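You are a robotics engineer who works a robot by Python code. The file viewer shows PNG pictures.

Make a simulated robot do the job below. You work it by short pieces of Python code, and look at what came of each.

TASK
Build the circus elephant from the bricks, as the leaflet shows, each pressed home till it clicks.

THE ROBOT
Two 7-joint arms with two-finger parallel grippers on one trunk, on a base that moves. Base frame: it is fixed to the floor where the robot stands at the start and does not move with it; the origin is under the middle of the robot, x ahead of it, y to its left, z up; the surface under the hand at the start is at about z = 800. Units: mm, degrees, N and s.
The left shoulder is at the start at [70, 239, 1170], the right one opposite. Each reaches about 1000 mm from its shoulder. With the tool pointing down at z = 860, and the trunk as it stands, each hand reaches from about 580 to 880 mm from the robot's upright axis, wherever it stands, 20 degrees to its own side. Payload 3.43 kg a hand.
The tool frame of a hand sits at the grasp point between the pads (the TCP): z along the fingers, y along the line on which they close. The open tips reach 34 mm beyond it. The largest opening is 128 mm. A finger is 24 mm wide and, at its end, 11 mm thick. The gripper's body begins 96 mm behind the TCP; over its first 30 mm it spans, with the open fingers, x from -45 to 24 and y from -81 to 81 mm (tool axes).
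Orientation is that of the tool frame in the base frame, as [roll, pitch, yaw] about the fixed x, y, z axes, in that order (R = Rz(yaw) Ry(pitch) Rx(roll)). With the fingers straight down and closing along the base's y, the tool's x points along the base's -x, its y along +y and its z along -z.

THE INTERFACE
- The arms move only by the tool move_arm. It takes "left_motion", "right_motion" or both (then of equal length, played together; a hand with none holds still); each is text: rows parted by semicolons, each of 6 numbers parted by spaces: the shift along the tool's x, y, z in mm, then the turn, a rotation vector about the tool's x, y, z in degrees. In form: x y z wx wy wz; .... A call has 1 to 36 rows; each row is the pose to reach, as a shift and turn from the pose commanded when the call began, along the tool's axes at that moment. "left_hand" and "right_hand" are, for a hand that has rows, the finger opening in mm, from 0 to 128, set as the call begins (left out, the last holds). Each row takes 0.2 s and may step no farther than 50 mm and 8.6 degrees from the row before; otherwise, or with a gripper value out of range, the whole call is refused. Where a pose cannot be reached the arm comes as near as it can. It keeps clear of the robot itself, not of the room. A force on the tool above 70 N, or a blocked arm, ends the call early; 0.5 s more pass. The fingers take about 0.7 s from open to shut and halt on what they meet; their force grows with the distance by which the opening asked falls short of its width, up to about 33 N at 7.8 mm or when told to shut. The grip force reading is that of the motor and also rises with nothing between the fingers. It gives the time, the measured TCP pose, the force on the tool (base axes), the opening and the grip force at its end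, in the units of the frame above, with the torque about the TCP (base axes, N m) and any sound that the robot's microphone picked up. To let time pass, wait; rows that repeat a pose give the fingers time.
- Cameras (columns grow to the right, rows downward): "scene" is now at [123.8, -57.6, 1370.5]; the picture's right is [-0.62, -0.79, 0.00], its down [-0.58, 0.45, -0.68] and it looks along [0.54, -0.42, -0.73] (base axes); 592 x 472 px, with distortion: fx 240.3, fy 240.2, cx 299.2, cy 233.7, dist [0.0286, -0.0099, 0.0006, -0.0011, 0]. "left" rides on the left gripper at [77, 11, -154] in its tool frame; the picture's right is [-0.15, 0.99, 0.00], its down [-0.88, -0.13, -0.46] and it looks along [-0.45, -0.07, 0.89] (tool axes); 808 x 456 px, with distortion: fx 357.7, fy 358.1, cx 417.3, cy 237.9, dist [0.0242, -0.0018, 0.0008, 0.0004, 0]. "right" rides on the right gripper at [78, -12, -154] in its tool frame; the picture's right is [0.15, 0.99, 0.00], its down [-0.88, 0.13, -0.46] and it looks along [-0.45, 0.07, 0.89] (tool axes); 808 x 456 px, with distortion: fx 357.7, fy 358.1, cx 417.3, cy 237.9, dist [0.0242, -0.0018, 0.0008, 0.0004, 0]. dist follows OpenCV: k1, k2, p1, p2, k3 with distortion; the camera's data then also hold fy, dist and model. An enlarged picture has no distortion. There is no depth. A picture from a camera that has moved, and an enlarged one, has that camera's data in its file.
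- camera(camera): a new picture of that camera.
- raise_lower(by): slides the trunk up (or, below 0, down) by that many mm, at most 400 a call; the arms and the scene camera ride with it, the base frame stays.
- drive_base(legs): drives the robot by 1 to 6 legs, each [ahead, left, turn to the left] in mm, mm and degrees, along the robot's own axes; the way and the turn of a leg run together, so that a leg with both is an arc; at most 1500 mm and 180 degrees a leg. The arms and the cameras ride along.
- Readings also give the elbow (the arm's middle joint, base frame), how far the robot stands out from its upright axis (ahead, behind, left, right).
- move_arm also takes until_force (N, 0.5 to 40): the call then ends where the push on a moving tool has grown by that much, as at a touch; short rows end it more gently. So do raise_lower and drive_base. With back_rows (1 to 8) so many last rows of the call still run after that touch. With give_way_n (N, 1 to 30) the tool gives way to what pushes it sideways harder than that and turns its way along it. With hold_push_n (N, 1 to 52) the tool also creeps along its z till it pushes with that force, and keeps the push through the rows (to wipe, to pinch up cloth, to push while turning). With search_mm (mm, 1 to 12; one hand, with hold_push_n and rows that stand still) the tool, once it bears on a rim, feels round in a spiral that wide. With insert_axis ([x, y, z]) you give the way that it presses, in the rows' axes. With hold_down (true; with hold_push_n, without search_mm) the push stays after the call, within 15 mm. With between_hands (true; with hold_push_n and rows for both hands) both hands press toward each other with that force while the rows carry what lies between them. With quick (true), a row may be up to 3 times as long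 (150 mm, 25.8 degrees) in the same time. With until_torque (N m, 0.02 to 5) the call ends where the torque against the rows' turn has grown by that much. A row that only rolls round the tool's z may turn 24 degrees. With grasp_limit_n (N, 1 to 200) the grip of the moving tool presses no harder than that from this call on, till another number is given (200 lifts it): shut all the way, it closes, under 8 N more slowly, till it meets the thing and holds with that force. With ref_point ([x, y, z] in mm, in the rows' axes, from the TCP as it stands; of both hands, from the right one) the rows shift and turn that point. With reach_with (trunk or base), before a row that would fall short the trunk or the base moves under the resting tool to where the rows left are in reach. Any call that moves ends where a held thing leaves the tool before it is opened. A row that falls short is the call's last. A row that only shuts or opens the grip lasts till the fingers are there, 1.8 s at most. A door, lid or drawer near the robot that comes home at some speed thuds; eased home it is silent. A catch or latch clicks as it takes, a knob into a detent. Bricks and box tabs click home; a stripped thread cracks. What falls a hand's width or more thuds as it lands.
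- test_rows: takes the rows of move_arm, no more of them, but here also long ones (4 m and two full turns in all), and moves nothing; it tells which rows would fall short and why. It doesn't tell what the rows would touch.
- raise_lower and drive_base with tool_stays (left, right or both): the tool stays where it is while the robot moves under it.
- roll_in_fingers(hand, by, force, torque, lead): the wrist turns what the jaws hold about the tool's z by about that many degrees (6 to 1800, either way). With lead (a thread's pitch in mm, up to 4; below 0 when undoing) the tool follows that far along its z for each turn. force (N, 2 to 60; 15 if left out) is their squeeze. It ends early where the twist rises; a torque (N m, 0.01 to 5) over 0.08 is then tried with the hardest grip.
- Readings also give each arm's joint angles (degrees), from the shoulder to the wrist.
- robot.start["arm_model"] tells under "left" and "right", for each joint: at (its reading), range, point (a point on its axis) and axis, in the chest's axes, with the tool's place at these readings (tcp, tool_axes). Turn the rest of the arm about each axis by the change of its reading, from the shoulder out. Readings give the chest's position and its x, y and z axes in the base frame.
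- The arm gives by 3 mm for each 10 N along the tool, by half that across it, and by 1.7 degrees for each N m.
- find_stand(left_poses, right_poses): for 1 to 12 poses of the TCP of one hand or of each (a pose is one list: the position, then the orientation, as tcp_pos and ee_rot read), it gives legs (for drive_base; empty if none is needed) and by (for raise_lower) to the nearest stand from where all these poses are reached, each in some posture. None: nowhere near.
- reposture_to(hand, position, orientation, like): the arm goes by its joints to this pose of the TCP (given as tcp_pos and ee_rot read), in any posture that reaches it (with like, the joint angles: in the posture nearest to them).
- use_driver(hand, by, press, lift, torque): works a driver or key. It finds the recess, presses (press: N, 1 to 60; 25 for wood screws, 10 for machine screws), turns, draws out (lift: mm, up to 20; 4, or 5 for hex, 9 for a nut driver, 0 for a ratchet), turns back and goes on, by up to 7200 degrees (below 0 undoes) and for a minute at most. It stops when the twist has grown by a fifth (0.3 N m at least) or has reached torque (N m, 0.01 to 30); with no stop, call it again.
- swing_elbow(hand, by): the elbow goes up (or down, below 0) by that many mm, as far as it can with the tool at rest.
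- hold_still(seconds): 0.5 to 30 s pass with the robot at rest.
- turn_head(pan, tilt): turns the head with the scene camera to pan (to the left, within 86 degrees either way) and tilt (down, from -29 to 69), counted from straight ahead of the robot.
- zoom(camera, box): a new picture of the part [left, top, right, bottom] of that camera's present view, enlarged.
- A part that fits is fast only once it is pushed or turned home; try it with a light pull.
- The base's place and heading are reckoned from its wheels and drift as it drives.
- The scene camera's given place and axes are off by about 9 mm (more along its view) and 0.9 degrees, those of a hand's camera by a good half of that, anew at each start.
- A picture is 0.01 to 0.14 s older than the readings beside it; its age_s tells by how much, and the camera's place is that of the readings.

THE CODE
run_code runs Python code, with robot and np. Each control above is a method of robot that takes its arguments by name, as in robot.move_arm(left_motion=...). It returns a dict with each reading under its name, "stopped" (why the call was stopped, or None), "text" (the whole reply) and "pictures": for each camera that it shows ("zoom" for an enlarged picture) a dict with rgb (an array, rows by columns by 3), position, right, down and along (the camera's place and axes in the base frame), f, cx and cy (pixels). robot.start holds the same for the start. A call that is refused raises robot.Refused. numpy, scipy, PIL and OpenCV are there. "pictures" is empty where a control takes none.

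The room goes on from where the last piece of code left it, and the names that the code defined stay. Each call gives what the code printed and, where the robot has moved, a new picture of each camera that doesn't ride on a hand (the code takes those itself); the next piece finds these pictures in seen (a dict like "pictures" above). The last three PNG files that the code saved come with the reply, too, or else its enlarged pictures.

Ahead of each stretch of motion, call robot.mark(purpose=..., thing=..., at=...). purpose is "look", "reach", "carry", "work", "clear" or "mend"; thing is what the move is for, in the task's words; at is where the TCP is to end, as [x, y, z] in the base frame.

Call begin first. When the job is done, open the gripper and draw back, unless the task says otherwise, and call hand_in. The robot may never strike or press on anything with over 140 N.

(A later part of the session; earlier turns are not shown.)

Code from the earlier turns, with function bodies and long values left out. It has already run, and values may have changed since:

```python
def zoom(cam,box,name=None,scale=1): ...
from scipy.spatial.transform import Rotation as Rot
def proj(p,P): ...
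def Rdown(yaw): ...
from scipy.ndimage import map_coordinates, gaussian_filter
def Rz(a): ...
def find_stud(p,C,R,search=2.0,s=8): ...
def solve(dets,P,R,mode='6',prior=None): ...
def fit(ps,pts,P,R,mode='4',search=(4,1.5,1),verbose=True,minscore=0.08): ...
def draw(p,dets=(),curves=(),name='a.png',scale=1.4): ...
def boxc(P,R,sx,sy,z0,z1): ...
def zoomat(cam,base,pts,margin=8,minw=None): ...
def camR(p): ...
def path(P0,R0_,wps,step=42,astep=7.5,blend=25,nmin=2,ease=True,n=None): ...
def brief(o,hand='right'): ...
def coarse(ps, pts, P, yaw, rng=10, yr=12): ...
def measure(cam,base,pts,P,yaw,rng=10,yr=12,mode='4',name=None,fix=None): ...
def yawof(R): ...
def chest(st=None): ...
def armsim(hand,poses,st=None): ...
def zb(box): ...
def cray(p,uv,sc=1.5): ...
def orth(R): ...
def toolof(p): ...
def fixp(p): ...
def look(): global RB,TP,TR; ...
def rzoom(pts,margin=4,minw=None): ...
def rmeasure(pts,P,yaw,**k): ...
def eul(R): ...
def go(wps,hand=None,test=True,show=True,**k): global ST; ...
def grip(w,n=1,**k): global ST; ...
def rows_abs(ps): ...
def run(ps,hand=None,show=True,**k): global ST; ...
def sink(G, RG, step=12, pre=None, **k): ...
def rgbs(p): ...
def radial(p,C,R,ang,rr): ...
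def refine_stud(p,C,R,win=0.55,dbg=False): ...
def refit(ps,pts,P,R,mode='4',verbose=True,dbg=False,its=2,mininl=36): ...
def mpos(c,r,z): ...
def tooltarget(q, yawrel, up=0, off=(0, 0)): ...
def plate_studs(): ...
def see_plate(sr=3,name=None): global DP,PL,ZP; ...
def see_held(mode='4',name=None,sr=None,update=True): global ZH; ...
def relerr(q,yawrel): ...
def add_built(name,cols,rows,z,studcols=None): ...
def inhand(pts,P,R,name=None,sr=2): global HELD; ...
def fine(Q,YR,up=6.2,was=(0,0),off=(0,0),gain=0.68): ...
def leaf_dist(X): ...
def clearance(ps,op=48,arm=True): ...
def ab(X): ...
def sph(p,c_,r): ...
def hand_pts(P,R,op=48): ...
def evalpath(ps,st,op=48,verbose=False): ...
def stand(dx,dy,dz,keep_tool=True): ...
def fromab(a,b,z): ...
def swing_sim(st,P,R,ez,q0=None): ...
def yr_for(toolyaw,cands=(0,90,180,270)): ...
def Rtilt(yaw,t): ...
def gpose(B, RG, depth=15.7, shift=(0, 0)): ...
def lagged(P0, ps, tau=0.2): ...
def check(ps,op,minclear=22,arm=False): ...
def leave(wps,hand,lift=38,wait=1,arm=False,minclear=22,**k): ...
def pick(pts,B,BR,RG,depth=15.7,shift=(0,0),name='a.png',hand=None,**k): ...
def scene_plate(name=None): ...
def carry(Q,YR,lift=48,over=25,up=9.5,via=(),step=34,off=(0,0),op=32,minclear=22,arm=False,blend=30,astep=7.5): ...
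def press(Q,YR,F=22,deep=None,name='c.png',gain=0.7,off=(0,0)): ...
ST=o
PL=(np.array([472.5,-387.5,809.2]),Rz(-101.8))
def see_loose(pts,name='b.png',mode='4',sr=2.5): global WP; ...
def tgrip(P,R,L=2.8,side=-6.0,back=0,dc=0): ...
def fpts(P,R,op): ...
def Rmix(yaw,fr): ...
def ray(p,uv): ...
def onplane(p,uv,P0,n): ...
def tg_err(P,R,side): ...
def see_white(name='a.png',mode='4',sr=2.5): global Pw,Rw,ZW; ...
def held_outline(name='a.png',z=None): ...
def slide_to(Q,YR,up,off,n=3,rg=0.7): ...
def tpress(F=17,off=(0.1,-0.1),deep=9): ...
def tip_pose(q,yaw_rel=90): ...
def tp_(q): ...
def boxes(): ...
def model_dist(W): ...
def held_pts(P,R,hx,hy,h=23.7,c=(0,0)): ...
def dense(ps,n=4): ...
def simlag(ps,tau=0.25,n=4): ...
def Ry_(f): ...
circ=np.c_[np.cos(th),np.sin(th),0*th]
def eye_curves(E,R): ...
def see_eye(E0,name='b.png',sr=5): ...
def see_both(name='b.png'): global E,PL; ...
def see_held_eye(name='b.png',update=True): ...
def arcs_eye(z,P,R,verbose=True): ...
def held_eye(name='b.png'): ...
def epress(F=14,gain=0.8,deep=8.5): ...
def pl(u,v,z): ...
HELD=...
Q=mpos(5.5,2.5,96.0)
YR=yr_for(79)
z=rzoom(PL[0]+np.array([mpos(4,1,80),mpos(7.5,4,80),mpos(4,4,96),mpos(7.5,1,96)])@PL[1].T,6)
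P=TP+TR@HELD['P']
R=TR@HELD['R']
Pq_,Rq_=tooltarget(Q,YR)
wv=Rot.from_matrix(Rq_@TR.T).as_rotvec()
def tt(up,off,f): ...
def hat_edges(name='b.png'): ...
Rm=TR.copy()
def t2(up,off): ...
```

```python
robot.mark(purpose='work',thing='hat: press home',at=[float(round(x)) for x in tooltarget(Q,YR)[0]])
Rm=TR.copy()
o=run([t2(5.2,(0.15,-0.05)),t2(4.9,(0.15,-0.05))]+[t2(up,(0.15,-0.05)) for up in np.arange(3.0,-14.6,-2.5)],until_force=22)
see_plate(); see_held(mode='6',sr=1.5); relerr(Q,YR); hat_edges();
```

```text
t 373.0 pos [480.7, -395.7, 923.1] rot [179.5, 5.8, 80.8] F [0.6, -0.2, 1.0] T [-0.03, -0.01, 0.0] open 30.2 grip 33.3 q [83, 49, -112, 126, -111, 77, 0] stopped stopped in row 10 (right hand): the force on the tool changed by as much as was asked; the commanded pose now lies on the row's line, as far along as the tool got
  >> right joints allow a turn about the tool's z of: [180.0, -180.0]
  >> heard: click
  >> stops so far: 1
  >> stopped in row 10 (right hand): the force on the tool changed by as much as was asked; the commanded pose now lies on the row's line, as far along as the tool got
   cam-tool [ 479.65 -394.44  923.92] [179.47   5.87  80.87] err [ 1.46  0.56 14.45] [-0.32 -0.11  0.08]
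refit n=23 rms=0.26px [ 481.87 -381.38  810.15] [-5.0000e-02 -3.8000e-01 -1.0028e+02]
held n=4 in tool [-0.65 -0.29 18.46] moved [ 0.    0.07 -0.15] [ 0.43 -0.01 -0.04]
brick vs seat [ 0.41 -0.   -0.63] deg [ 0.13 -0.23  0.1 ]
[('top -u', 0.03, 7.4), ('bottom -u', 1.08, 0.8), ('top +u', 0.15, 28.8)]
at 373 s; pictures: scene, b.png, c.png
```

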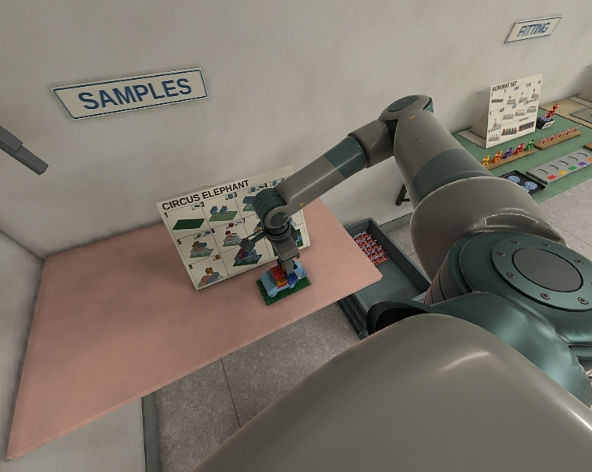

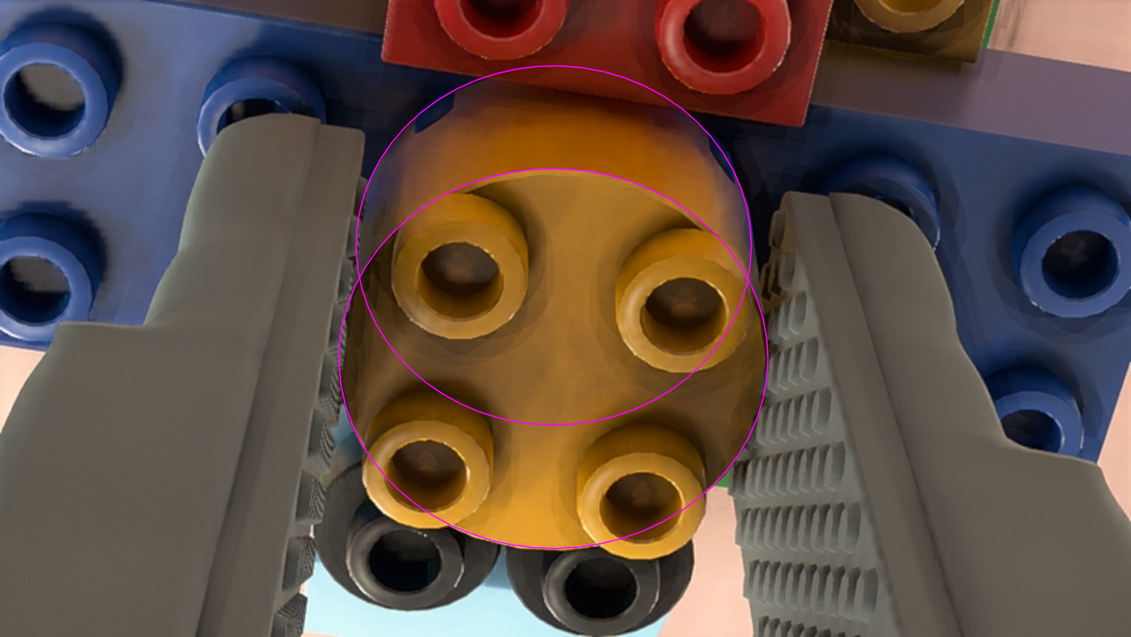

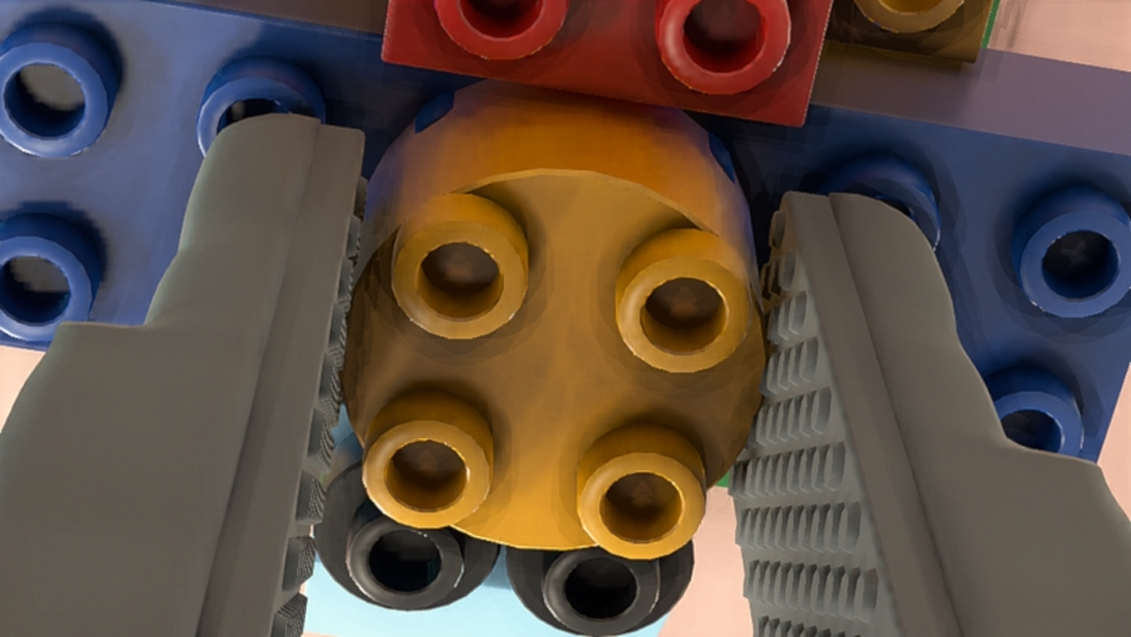

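```python
add_built('hat',[5,6],[2,3],96.0)
Pe=TP+np.array([-25,-22,120.]); Re=Rdown(80)
robot.mark(purpose='clear',thing='finished elephant',at=[float(round(x)) for x in Pe])
ps=[(TP+[0,0,0.3],TR.copy())]*3+[(TP+[0,0,h],TR) for h in (4,13,26,40)]+path(TP+[0,0,40],TR,[(Pe,Re)],step=30)
check(ps,48,22,arm=True)
o=run(ps,hand=48)
see_plate(sr=4,name='a.png')
zoom('scene',[250,243,320,308],'b.png',2); zoom('scene',[215,225,315,300],'c.png',2);
print(sorted([(round(float(np.linalg.lstsq(np.c_[ray(ZP,x['uv']),-PL[1][:,2]],PL[0]+PL[1]@x['q']-ZP['position'],rcond=None)[0][1]),2),np.round(x['q']).tolist()) for x in DP]))
```

```text
rows 12 leaflet clearance 109 forearm 224 wall 411
t 376.2 pos [456.6, -420.9, 1041.1] rot [-179.6, -0.6, 79.6] F [0.6, -0.4, -0.1] T [0.01, 0.0, 0.02] open 48.2 grip 0.0 q [92, 61, -104, 135, -98, 80, -5] stopped None
  >> right joints allow a turn about the tool's z of: [170.0, -160.0]
  >> stops so far: 1
   cam-tool [ 455.01 -418.89 1040.48] [-179.66   -0.57   79.65] err [ 0.36 -2.45 -3.44] [ 0.62  0.23 -0.35]
refit n=40 rms=0.26px [ 482.26 -381.71  808.21] [ 4.000e-02 -2.400e-01 -1.004e+02]
[(-2.73, [-40.0, -24.0, 58.0]), (-0.93, [-56.0, -40.0, 0.0]), (-0.85, [-72.0, -8.0, 0.0]), (-0.76, [72.0, -24.0, 0.0]), (-0.56, [40.0, 8.0, 83.0]), (-0.5, [72.0, 40.0, 0.0]), (-0.43, [24.0, -24.0, 77.0]), (-0.38, [8.0, 8.0, 96.0]), (-0.37, [72.0, -40.0, 0.0]), (-0.31, [-8.0, -24.0, 64.0]), (-0.27, [-72.0, -24.0, 0.0]), (-0.24, [56.0, -40.0, 0.0]), (-0.21, [8.0, -24.0, 77.0]), (-0.16, [-40.0, -40.0, 0.0]), (-0.16, [8.0, -8.0, 96.0]), (-0.13, [40.0, -8.0, 83.0]), (-0.12, [8.0, -40.0, 77.0]), (-0.12, [24.0, 8.0, 96.0]), (-0.07, [-72.0, 40.0, 0.0]), (0.03, [24.0, 40.0, 77.0]), (0.04, [8.0, 40.0, 77.0]), (0.16, [-8.0, -8.0, 83.0]), (0.17, [-8.0, 8.0, 83.0]), (0.2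, [24.0, -8.0, 96.0]), (0.22, [-72.0, 24.0, 0.0]), (0.22, [24.0, 24.0, 77.0]), (0.24, [24.0, -40.0, 77.0]), (0.3, [8.0, 24.0, 77.0]), (0.32, [-24.0, 8.0, 83.0]), (0.35, [-72.0, 8.0, 0.0]), (0.47, [-40.0, 24.0, 58.0]), (0.73, [-40.0, 8.0, 58.0]), (0.81, [-24.0, -8.0, 83.0]), (0.94, [-40.0, -8.0, 58.0]), (0.97, [-24.0, 24.0, 64.0]), (1.11, [40.0, -24.0, 45.0]), (1.16, [-8.0, -40.0, 0.0]), (1.25, [-8.0, 24.0, 64.0]), (2.05, [-24.0, -24.0, 64.0]), (6.66, [-24.0, -40.0, 0.0])]
at 376 s; pictures: scene, a.png, b.png, c.png
```

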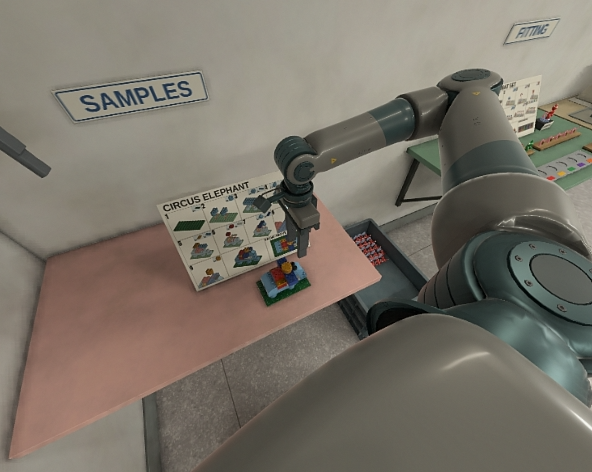

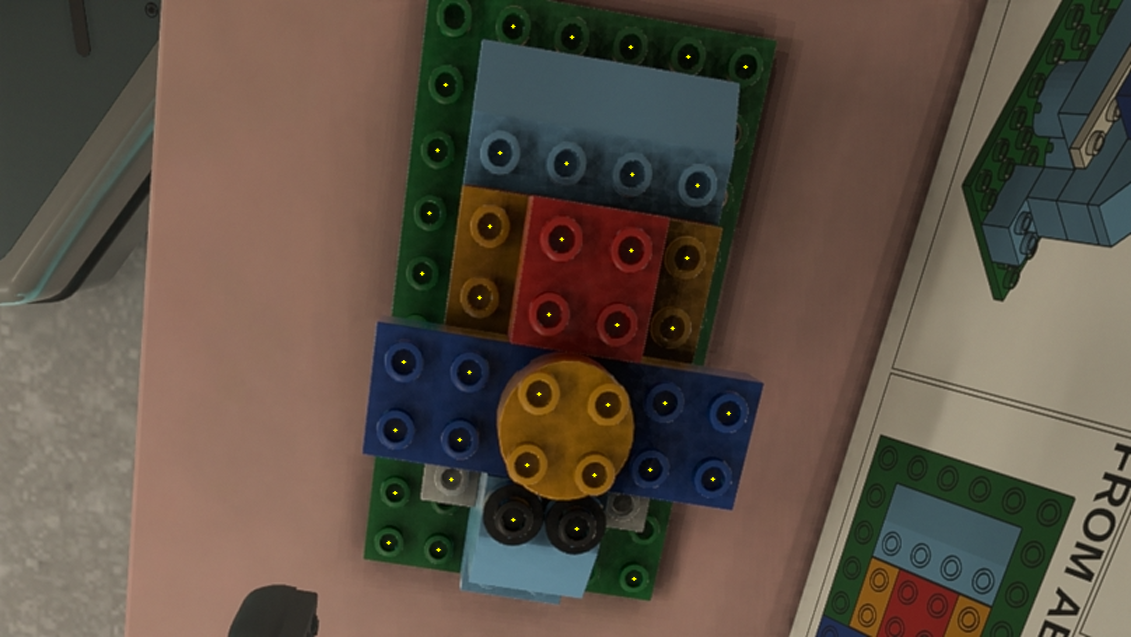

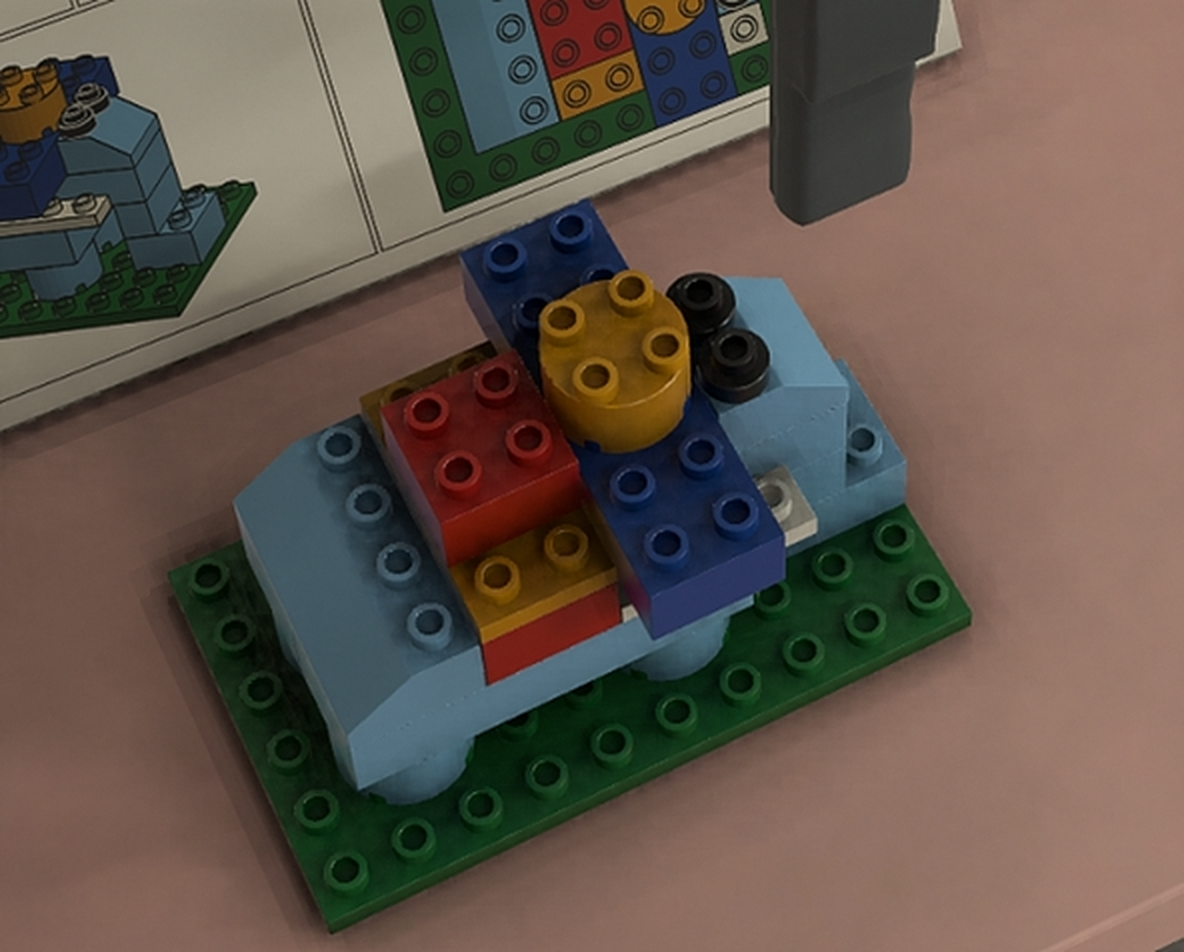

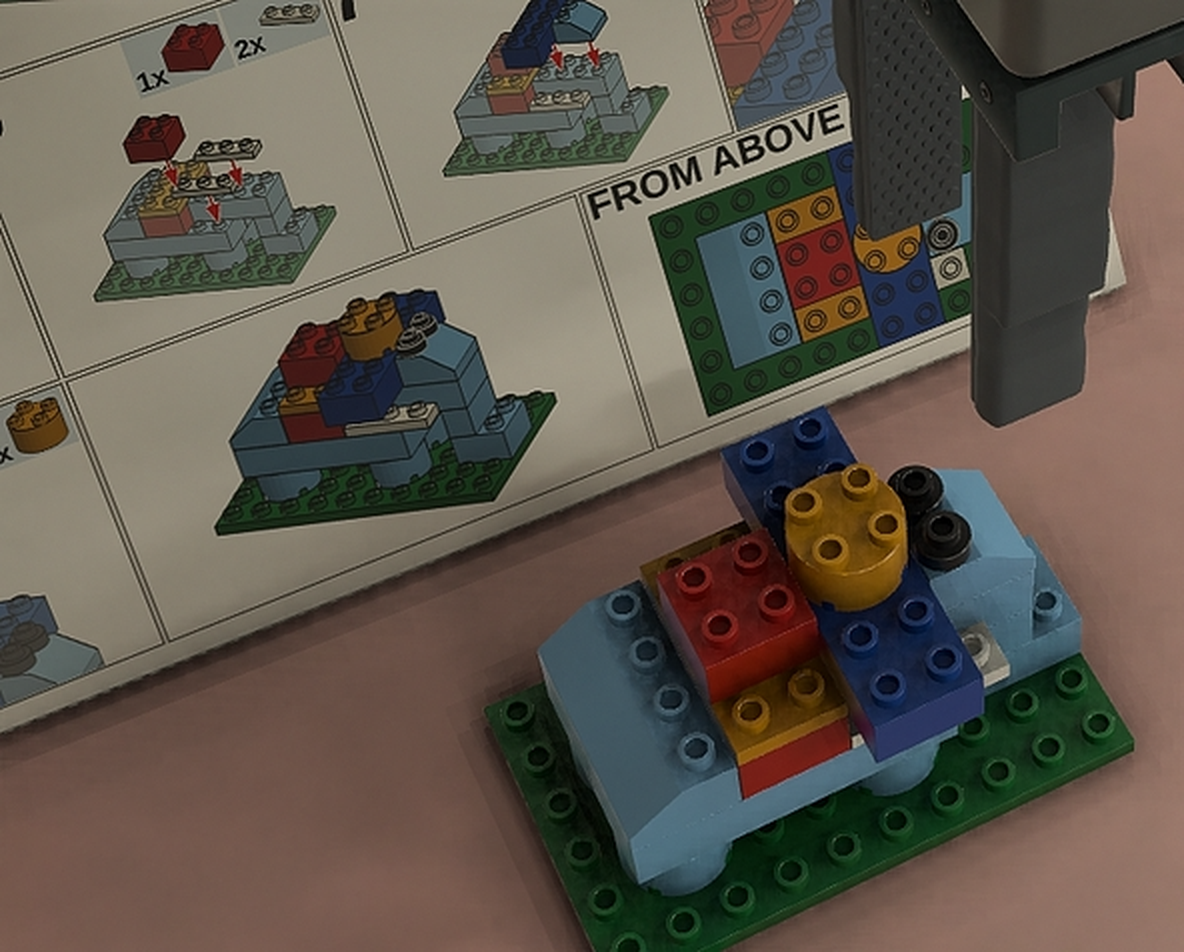

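```python
zs=robot.zoom(camera='scene',box=[252,250,316,308])['pictures']['zoom']
pts=plate_studs()
Pc,a,sc_=coarse(zs,pts[pts[:,2]>50],PL[0],eul(PL[1])[2],20,4)
P,R,d=fit(zs,pts,Pc,Rz(a),'4',search=(3,1.5)); P,R,d=fit(zs,pts,P,R,'6',search=(1,))
d=[x for x in d if np.linalg.norm(proj(zs,P+R@x['q'])[0]-x['uv'])<3]
P,R,d=refit(zs,np.array([x['q'] for x in d]),P,R,'6',its=1)
by={}
for x in d:
    dz=np.linalg.lstsq(np.c_[ray(zs,x['uv']),-R[:,2]],P+R@x['q']-zs['position'],rcond=None)[0][1]
    by.setdefault(round(float(x['q'][2]),1),[]).append(round(float(dz),2))
for k in sorted(by): print(k,by[k])
draw(zs,d,name='a.png',scale=2)
print({k:ST[k] for k in ST if k.endswith(('opening','wrist_force','tcp_pos'))})
```

```text
fit n=7 rms=2.00px rad=2.91 [ 472.91 -396.97  805.59] [   0.      0.   -100.05]
fit n=6 rms=0.25px rad=2.90 [ 472.68 -397.01  806.24] [   0.22   -0.22 -100.09]
refit n=5 rms=0.16px [ 472.95 -397.09  805.44] [   0.14   -0.16 -100.06]
0.0 [-0.03, -0.02]
76.8 [-0.01]
83.2 [0.21]
96.0 [-0.14]
{'left_tcp_pos': [732.7, 15.6, 1285.6], 'left_wrist_force': [-0.4, -0.3, -0.2], 'left_opening': 128.0, 'right_tcp_pos': [456.6, -420.9, 1041.1], 'right_wrist_force': [0.6, -0.4, -0.1], 'right_opening': 48.2}
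at 376 s; pictures: a.png
```

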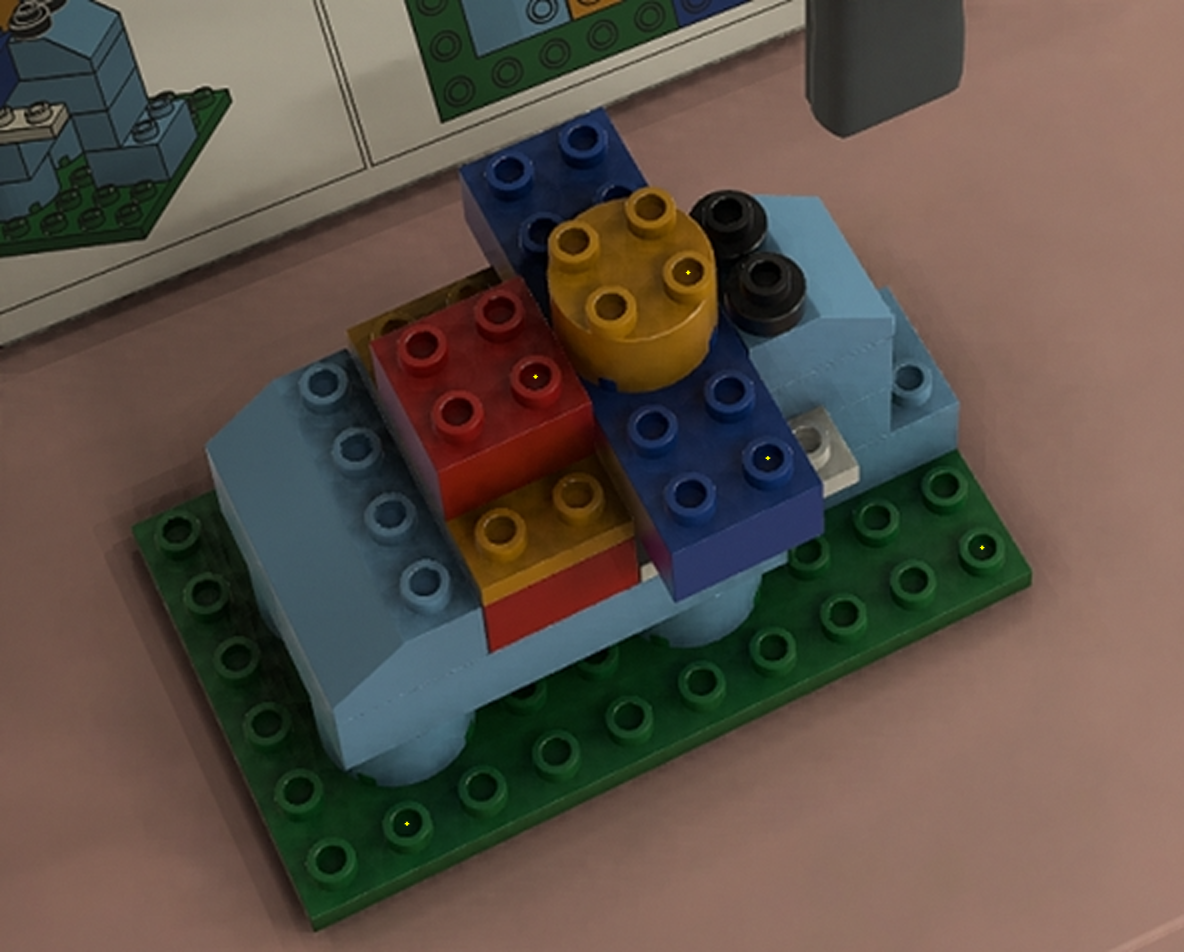

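```python
P2,R2,d=refit(zs,pts,P,R,'6',its=1,mininl=30)
d=[x for x in d if np.linalg.norm(proj(zs,P2+R2@x['q'])[0]-x['uv'])<1.2]
P2,R2,_=solve(d,P2,R2,'6'); by={}
for x in d:
    dz=np.linalg.lstsq(np.c_[ray(zs,x['uv']),-R2[:,2]],P2+R2@x['q']-zs['position'],rcond=None)[0][1]
    by.setdefault(round(float(x['q'][2]),1),[]).append(round(float(dz),2))
for k in sorted(by): print(k,by[k])
draw(zs,d,curves=[P2+(q+circ*4.66)@R2.T for q in pts[pts[:,2]>10]],name='a.png',scale=2)
```

```text
refit n=7 rms=0.55px [ 472.43 -396.86  806.79] [   0.28   -0.34 -100.11]
0.0 [0.03, -0.42, 0.37]
76.8 [0.02]
83.2 [0.21]
96.0 [-0.21]
at 376 s; pictures: a.png
```

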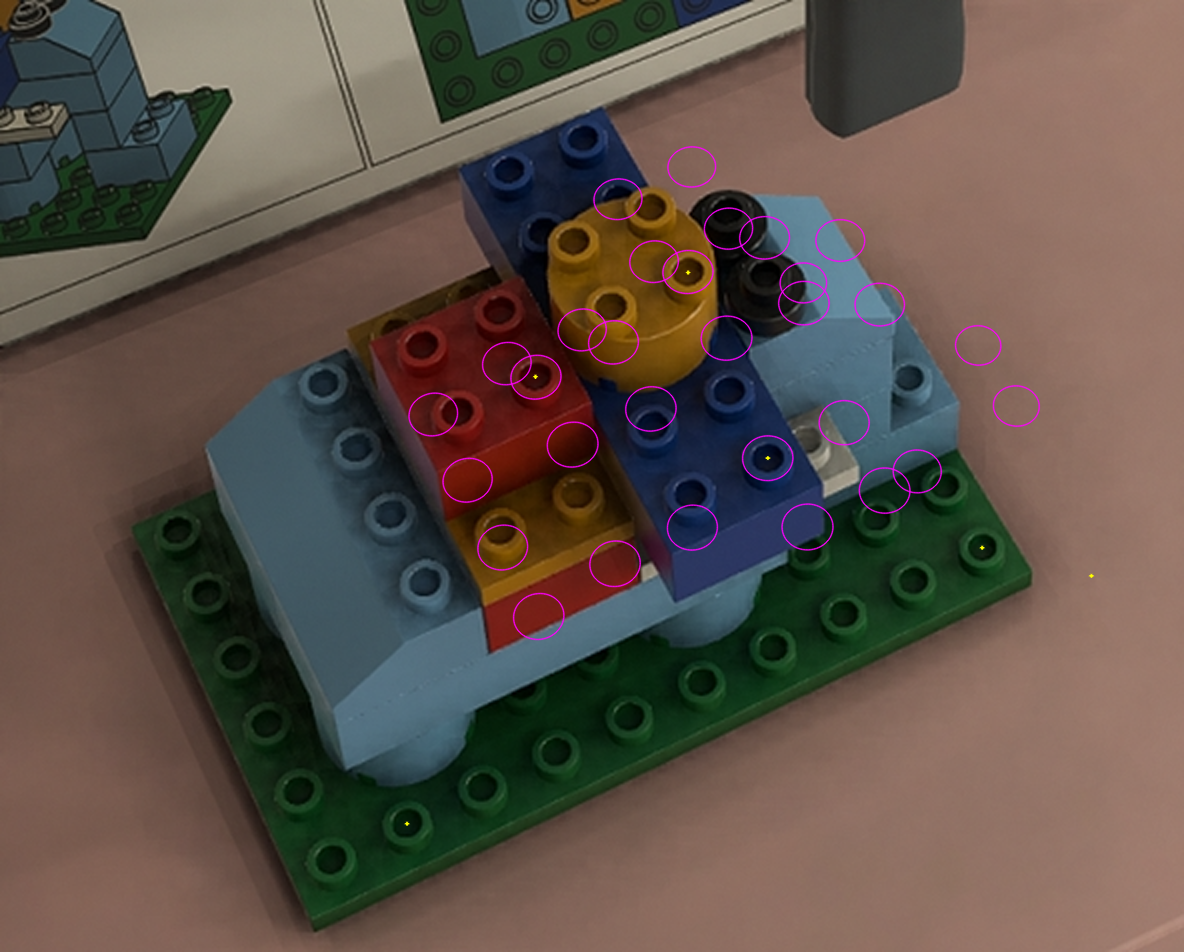

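```python
man=[(mpos(0,0,0),(330,859)),(mpos(9,0,0),(982,548)),(mpos(0,5,0),(178,531)),(mpos(2,1,57.6),(426,583)),(mpos(2,4,57.6),(323,381)),(mpos(5,2,96),(610,305)),(mpos(6,3,96),(651,207)),(mpos(6,0,76.8),(768,458)),(mpos(5,5,76.8),(510,172))]
P2,R2,rms=solve([dict(q=q,uv=(np.array(uv)+.5)/2-.5,p=zs) for q,uv in man],PL[0],PL[1],'6'); print(rms,P2,eul(R2))
P2,R2,d=fit(zs,pts,P2,R2,'6',search=(1.5,1))
d=[x for x in d if np.linalg.norm(proj(zs,P2+R2@x['q'])[0]-x['uv'])<3]
P2,R2,d=refit(zs,np.array([x['q'] for x in d]),P2,R2,'6',its=1); by={}
for x in d:
    dz=np.linalg.lstsq(np.c_[ray(zs,x['uv']),-R2[:,2]],P2+R2@x['q']-zs['position'],rcond=None)[0][1]
    by.setdefault(round(float(x['q'][2]),1),[]).append(round(float(dz),2))
for k in sorted(by): print(k,by[k])
draw(zs,d,curves=[P2+(q+circ*4.66)@R2.T for q in pts[pts[:,2]>10]],name='a.png',scale=2)
```

```text
0.4608180749164475 [ 491.53098925 -384.23725987  804.94841238] [-0.0000e+00 -5.0000e-02 -1.0012e+02]
fit n=43 rms=0.75px rad=2.93 [ 491.25 -384.01  806.02] [   0.14   -0.16 -100.07]
refit n=37 rms=0.17px [ 491.44 -384.09  805.59] [   0.13   -0.16 -100.08]
0.0 [0.06, 0.06, -0.07, -0.02, -0.02, -0.13, -0.07, -0.06, -0.0, 0.04, -0.1, -0.09, -0.02, -0.0, -0.09]
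19.2 [0.03]
57.6 [0.28, 0.18, 0.14, 0.09]
64.0 [0.12, 0.18]
76.8 [-0.13, -0.14, 0.08, -0.03, -0.01, 0.14]
83.2 [0.02, 0.02, 0.17, 0.17, -0.16]
96.0 [-0.19, -0.07, -0.18, -0.04]
at 376 s; pictures: a.png
```

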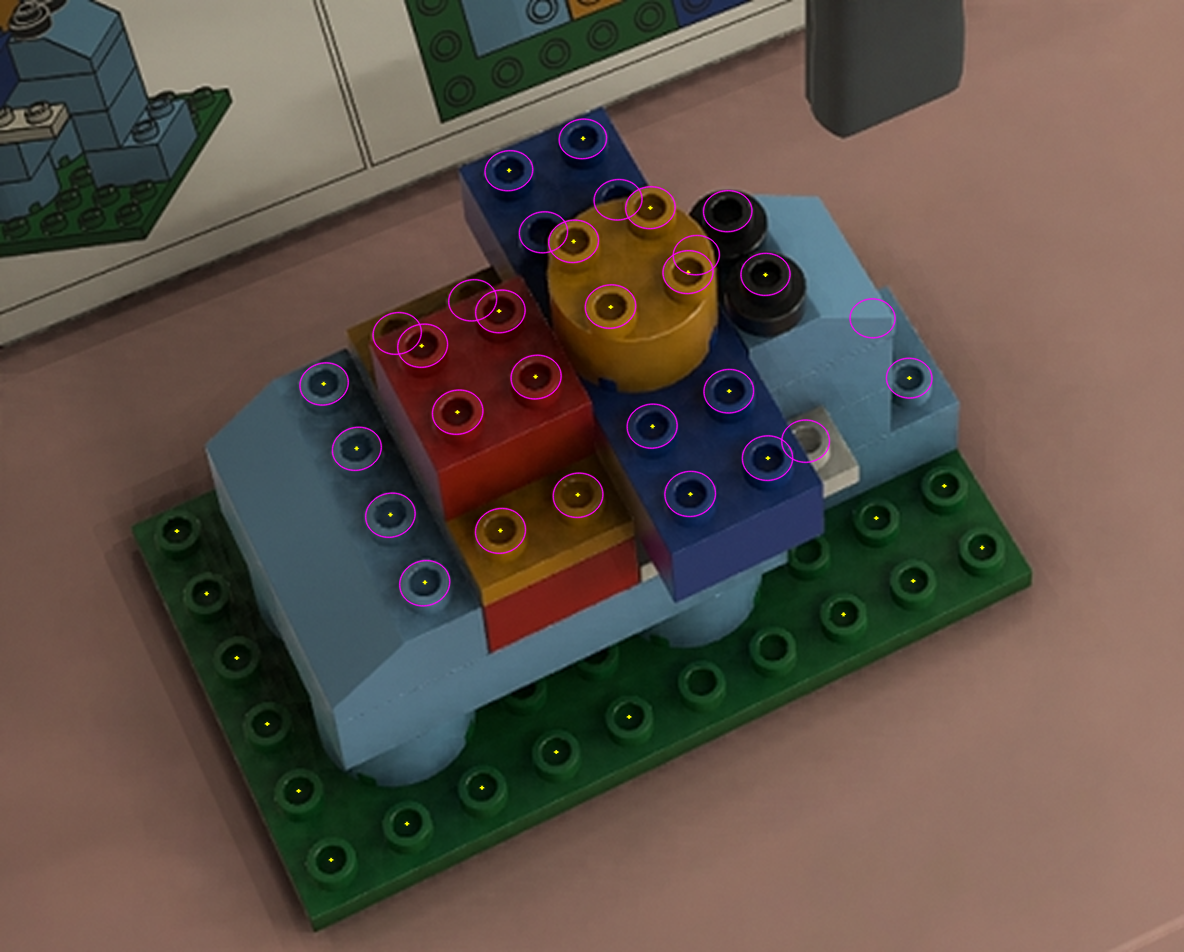

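Request:
hand_in()

```text
Handed in.
```

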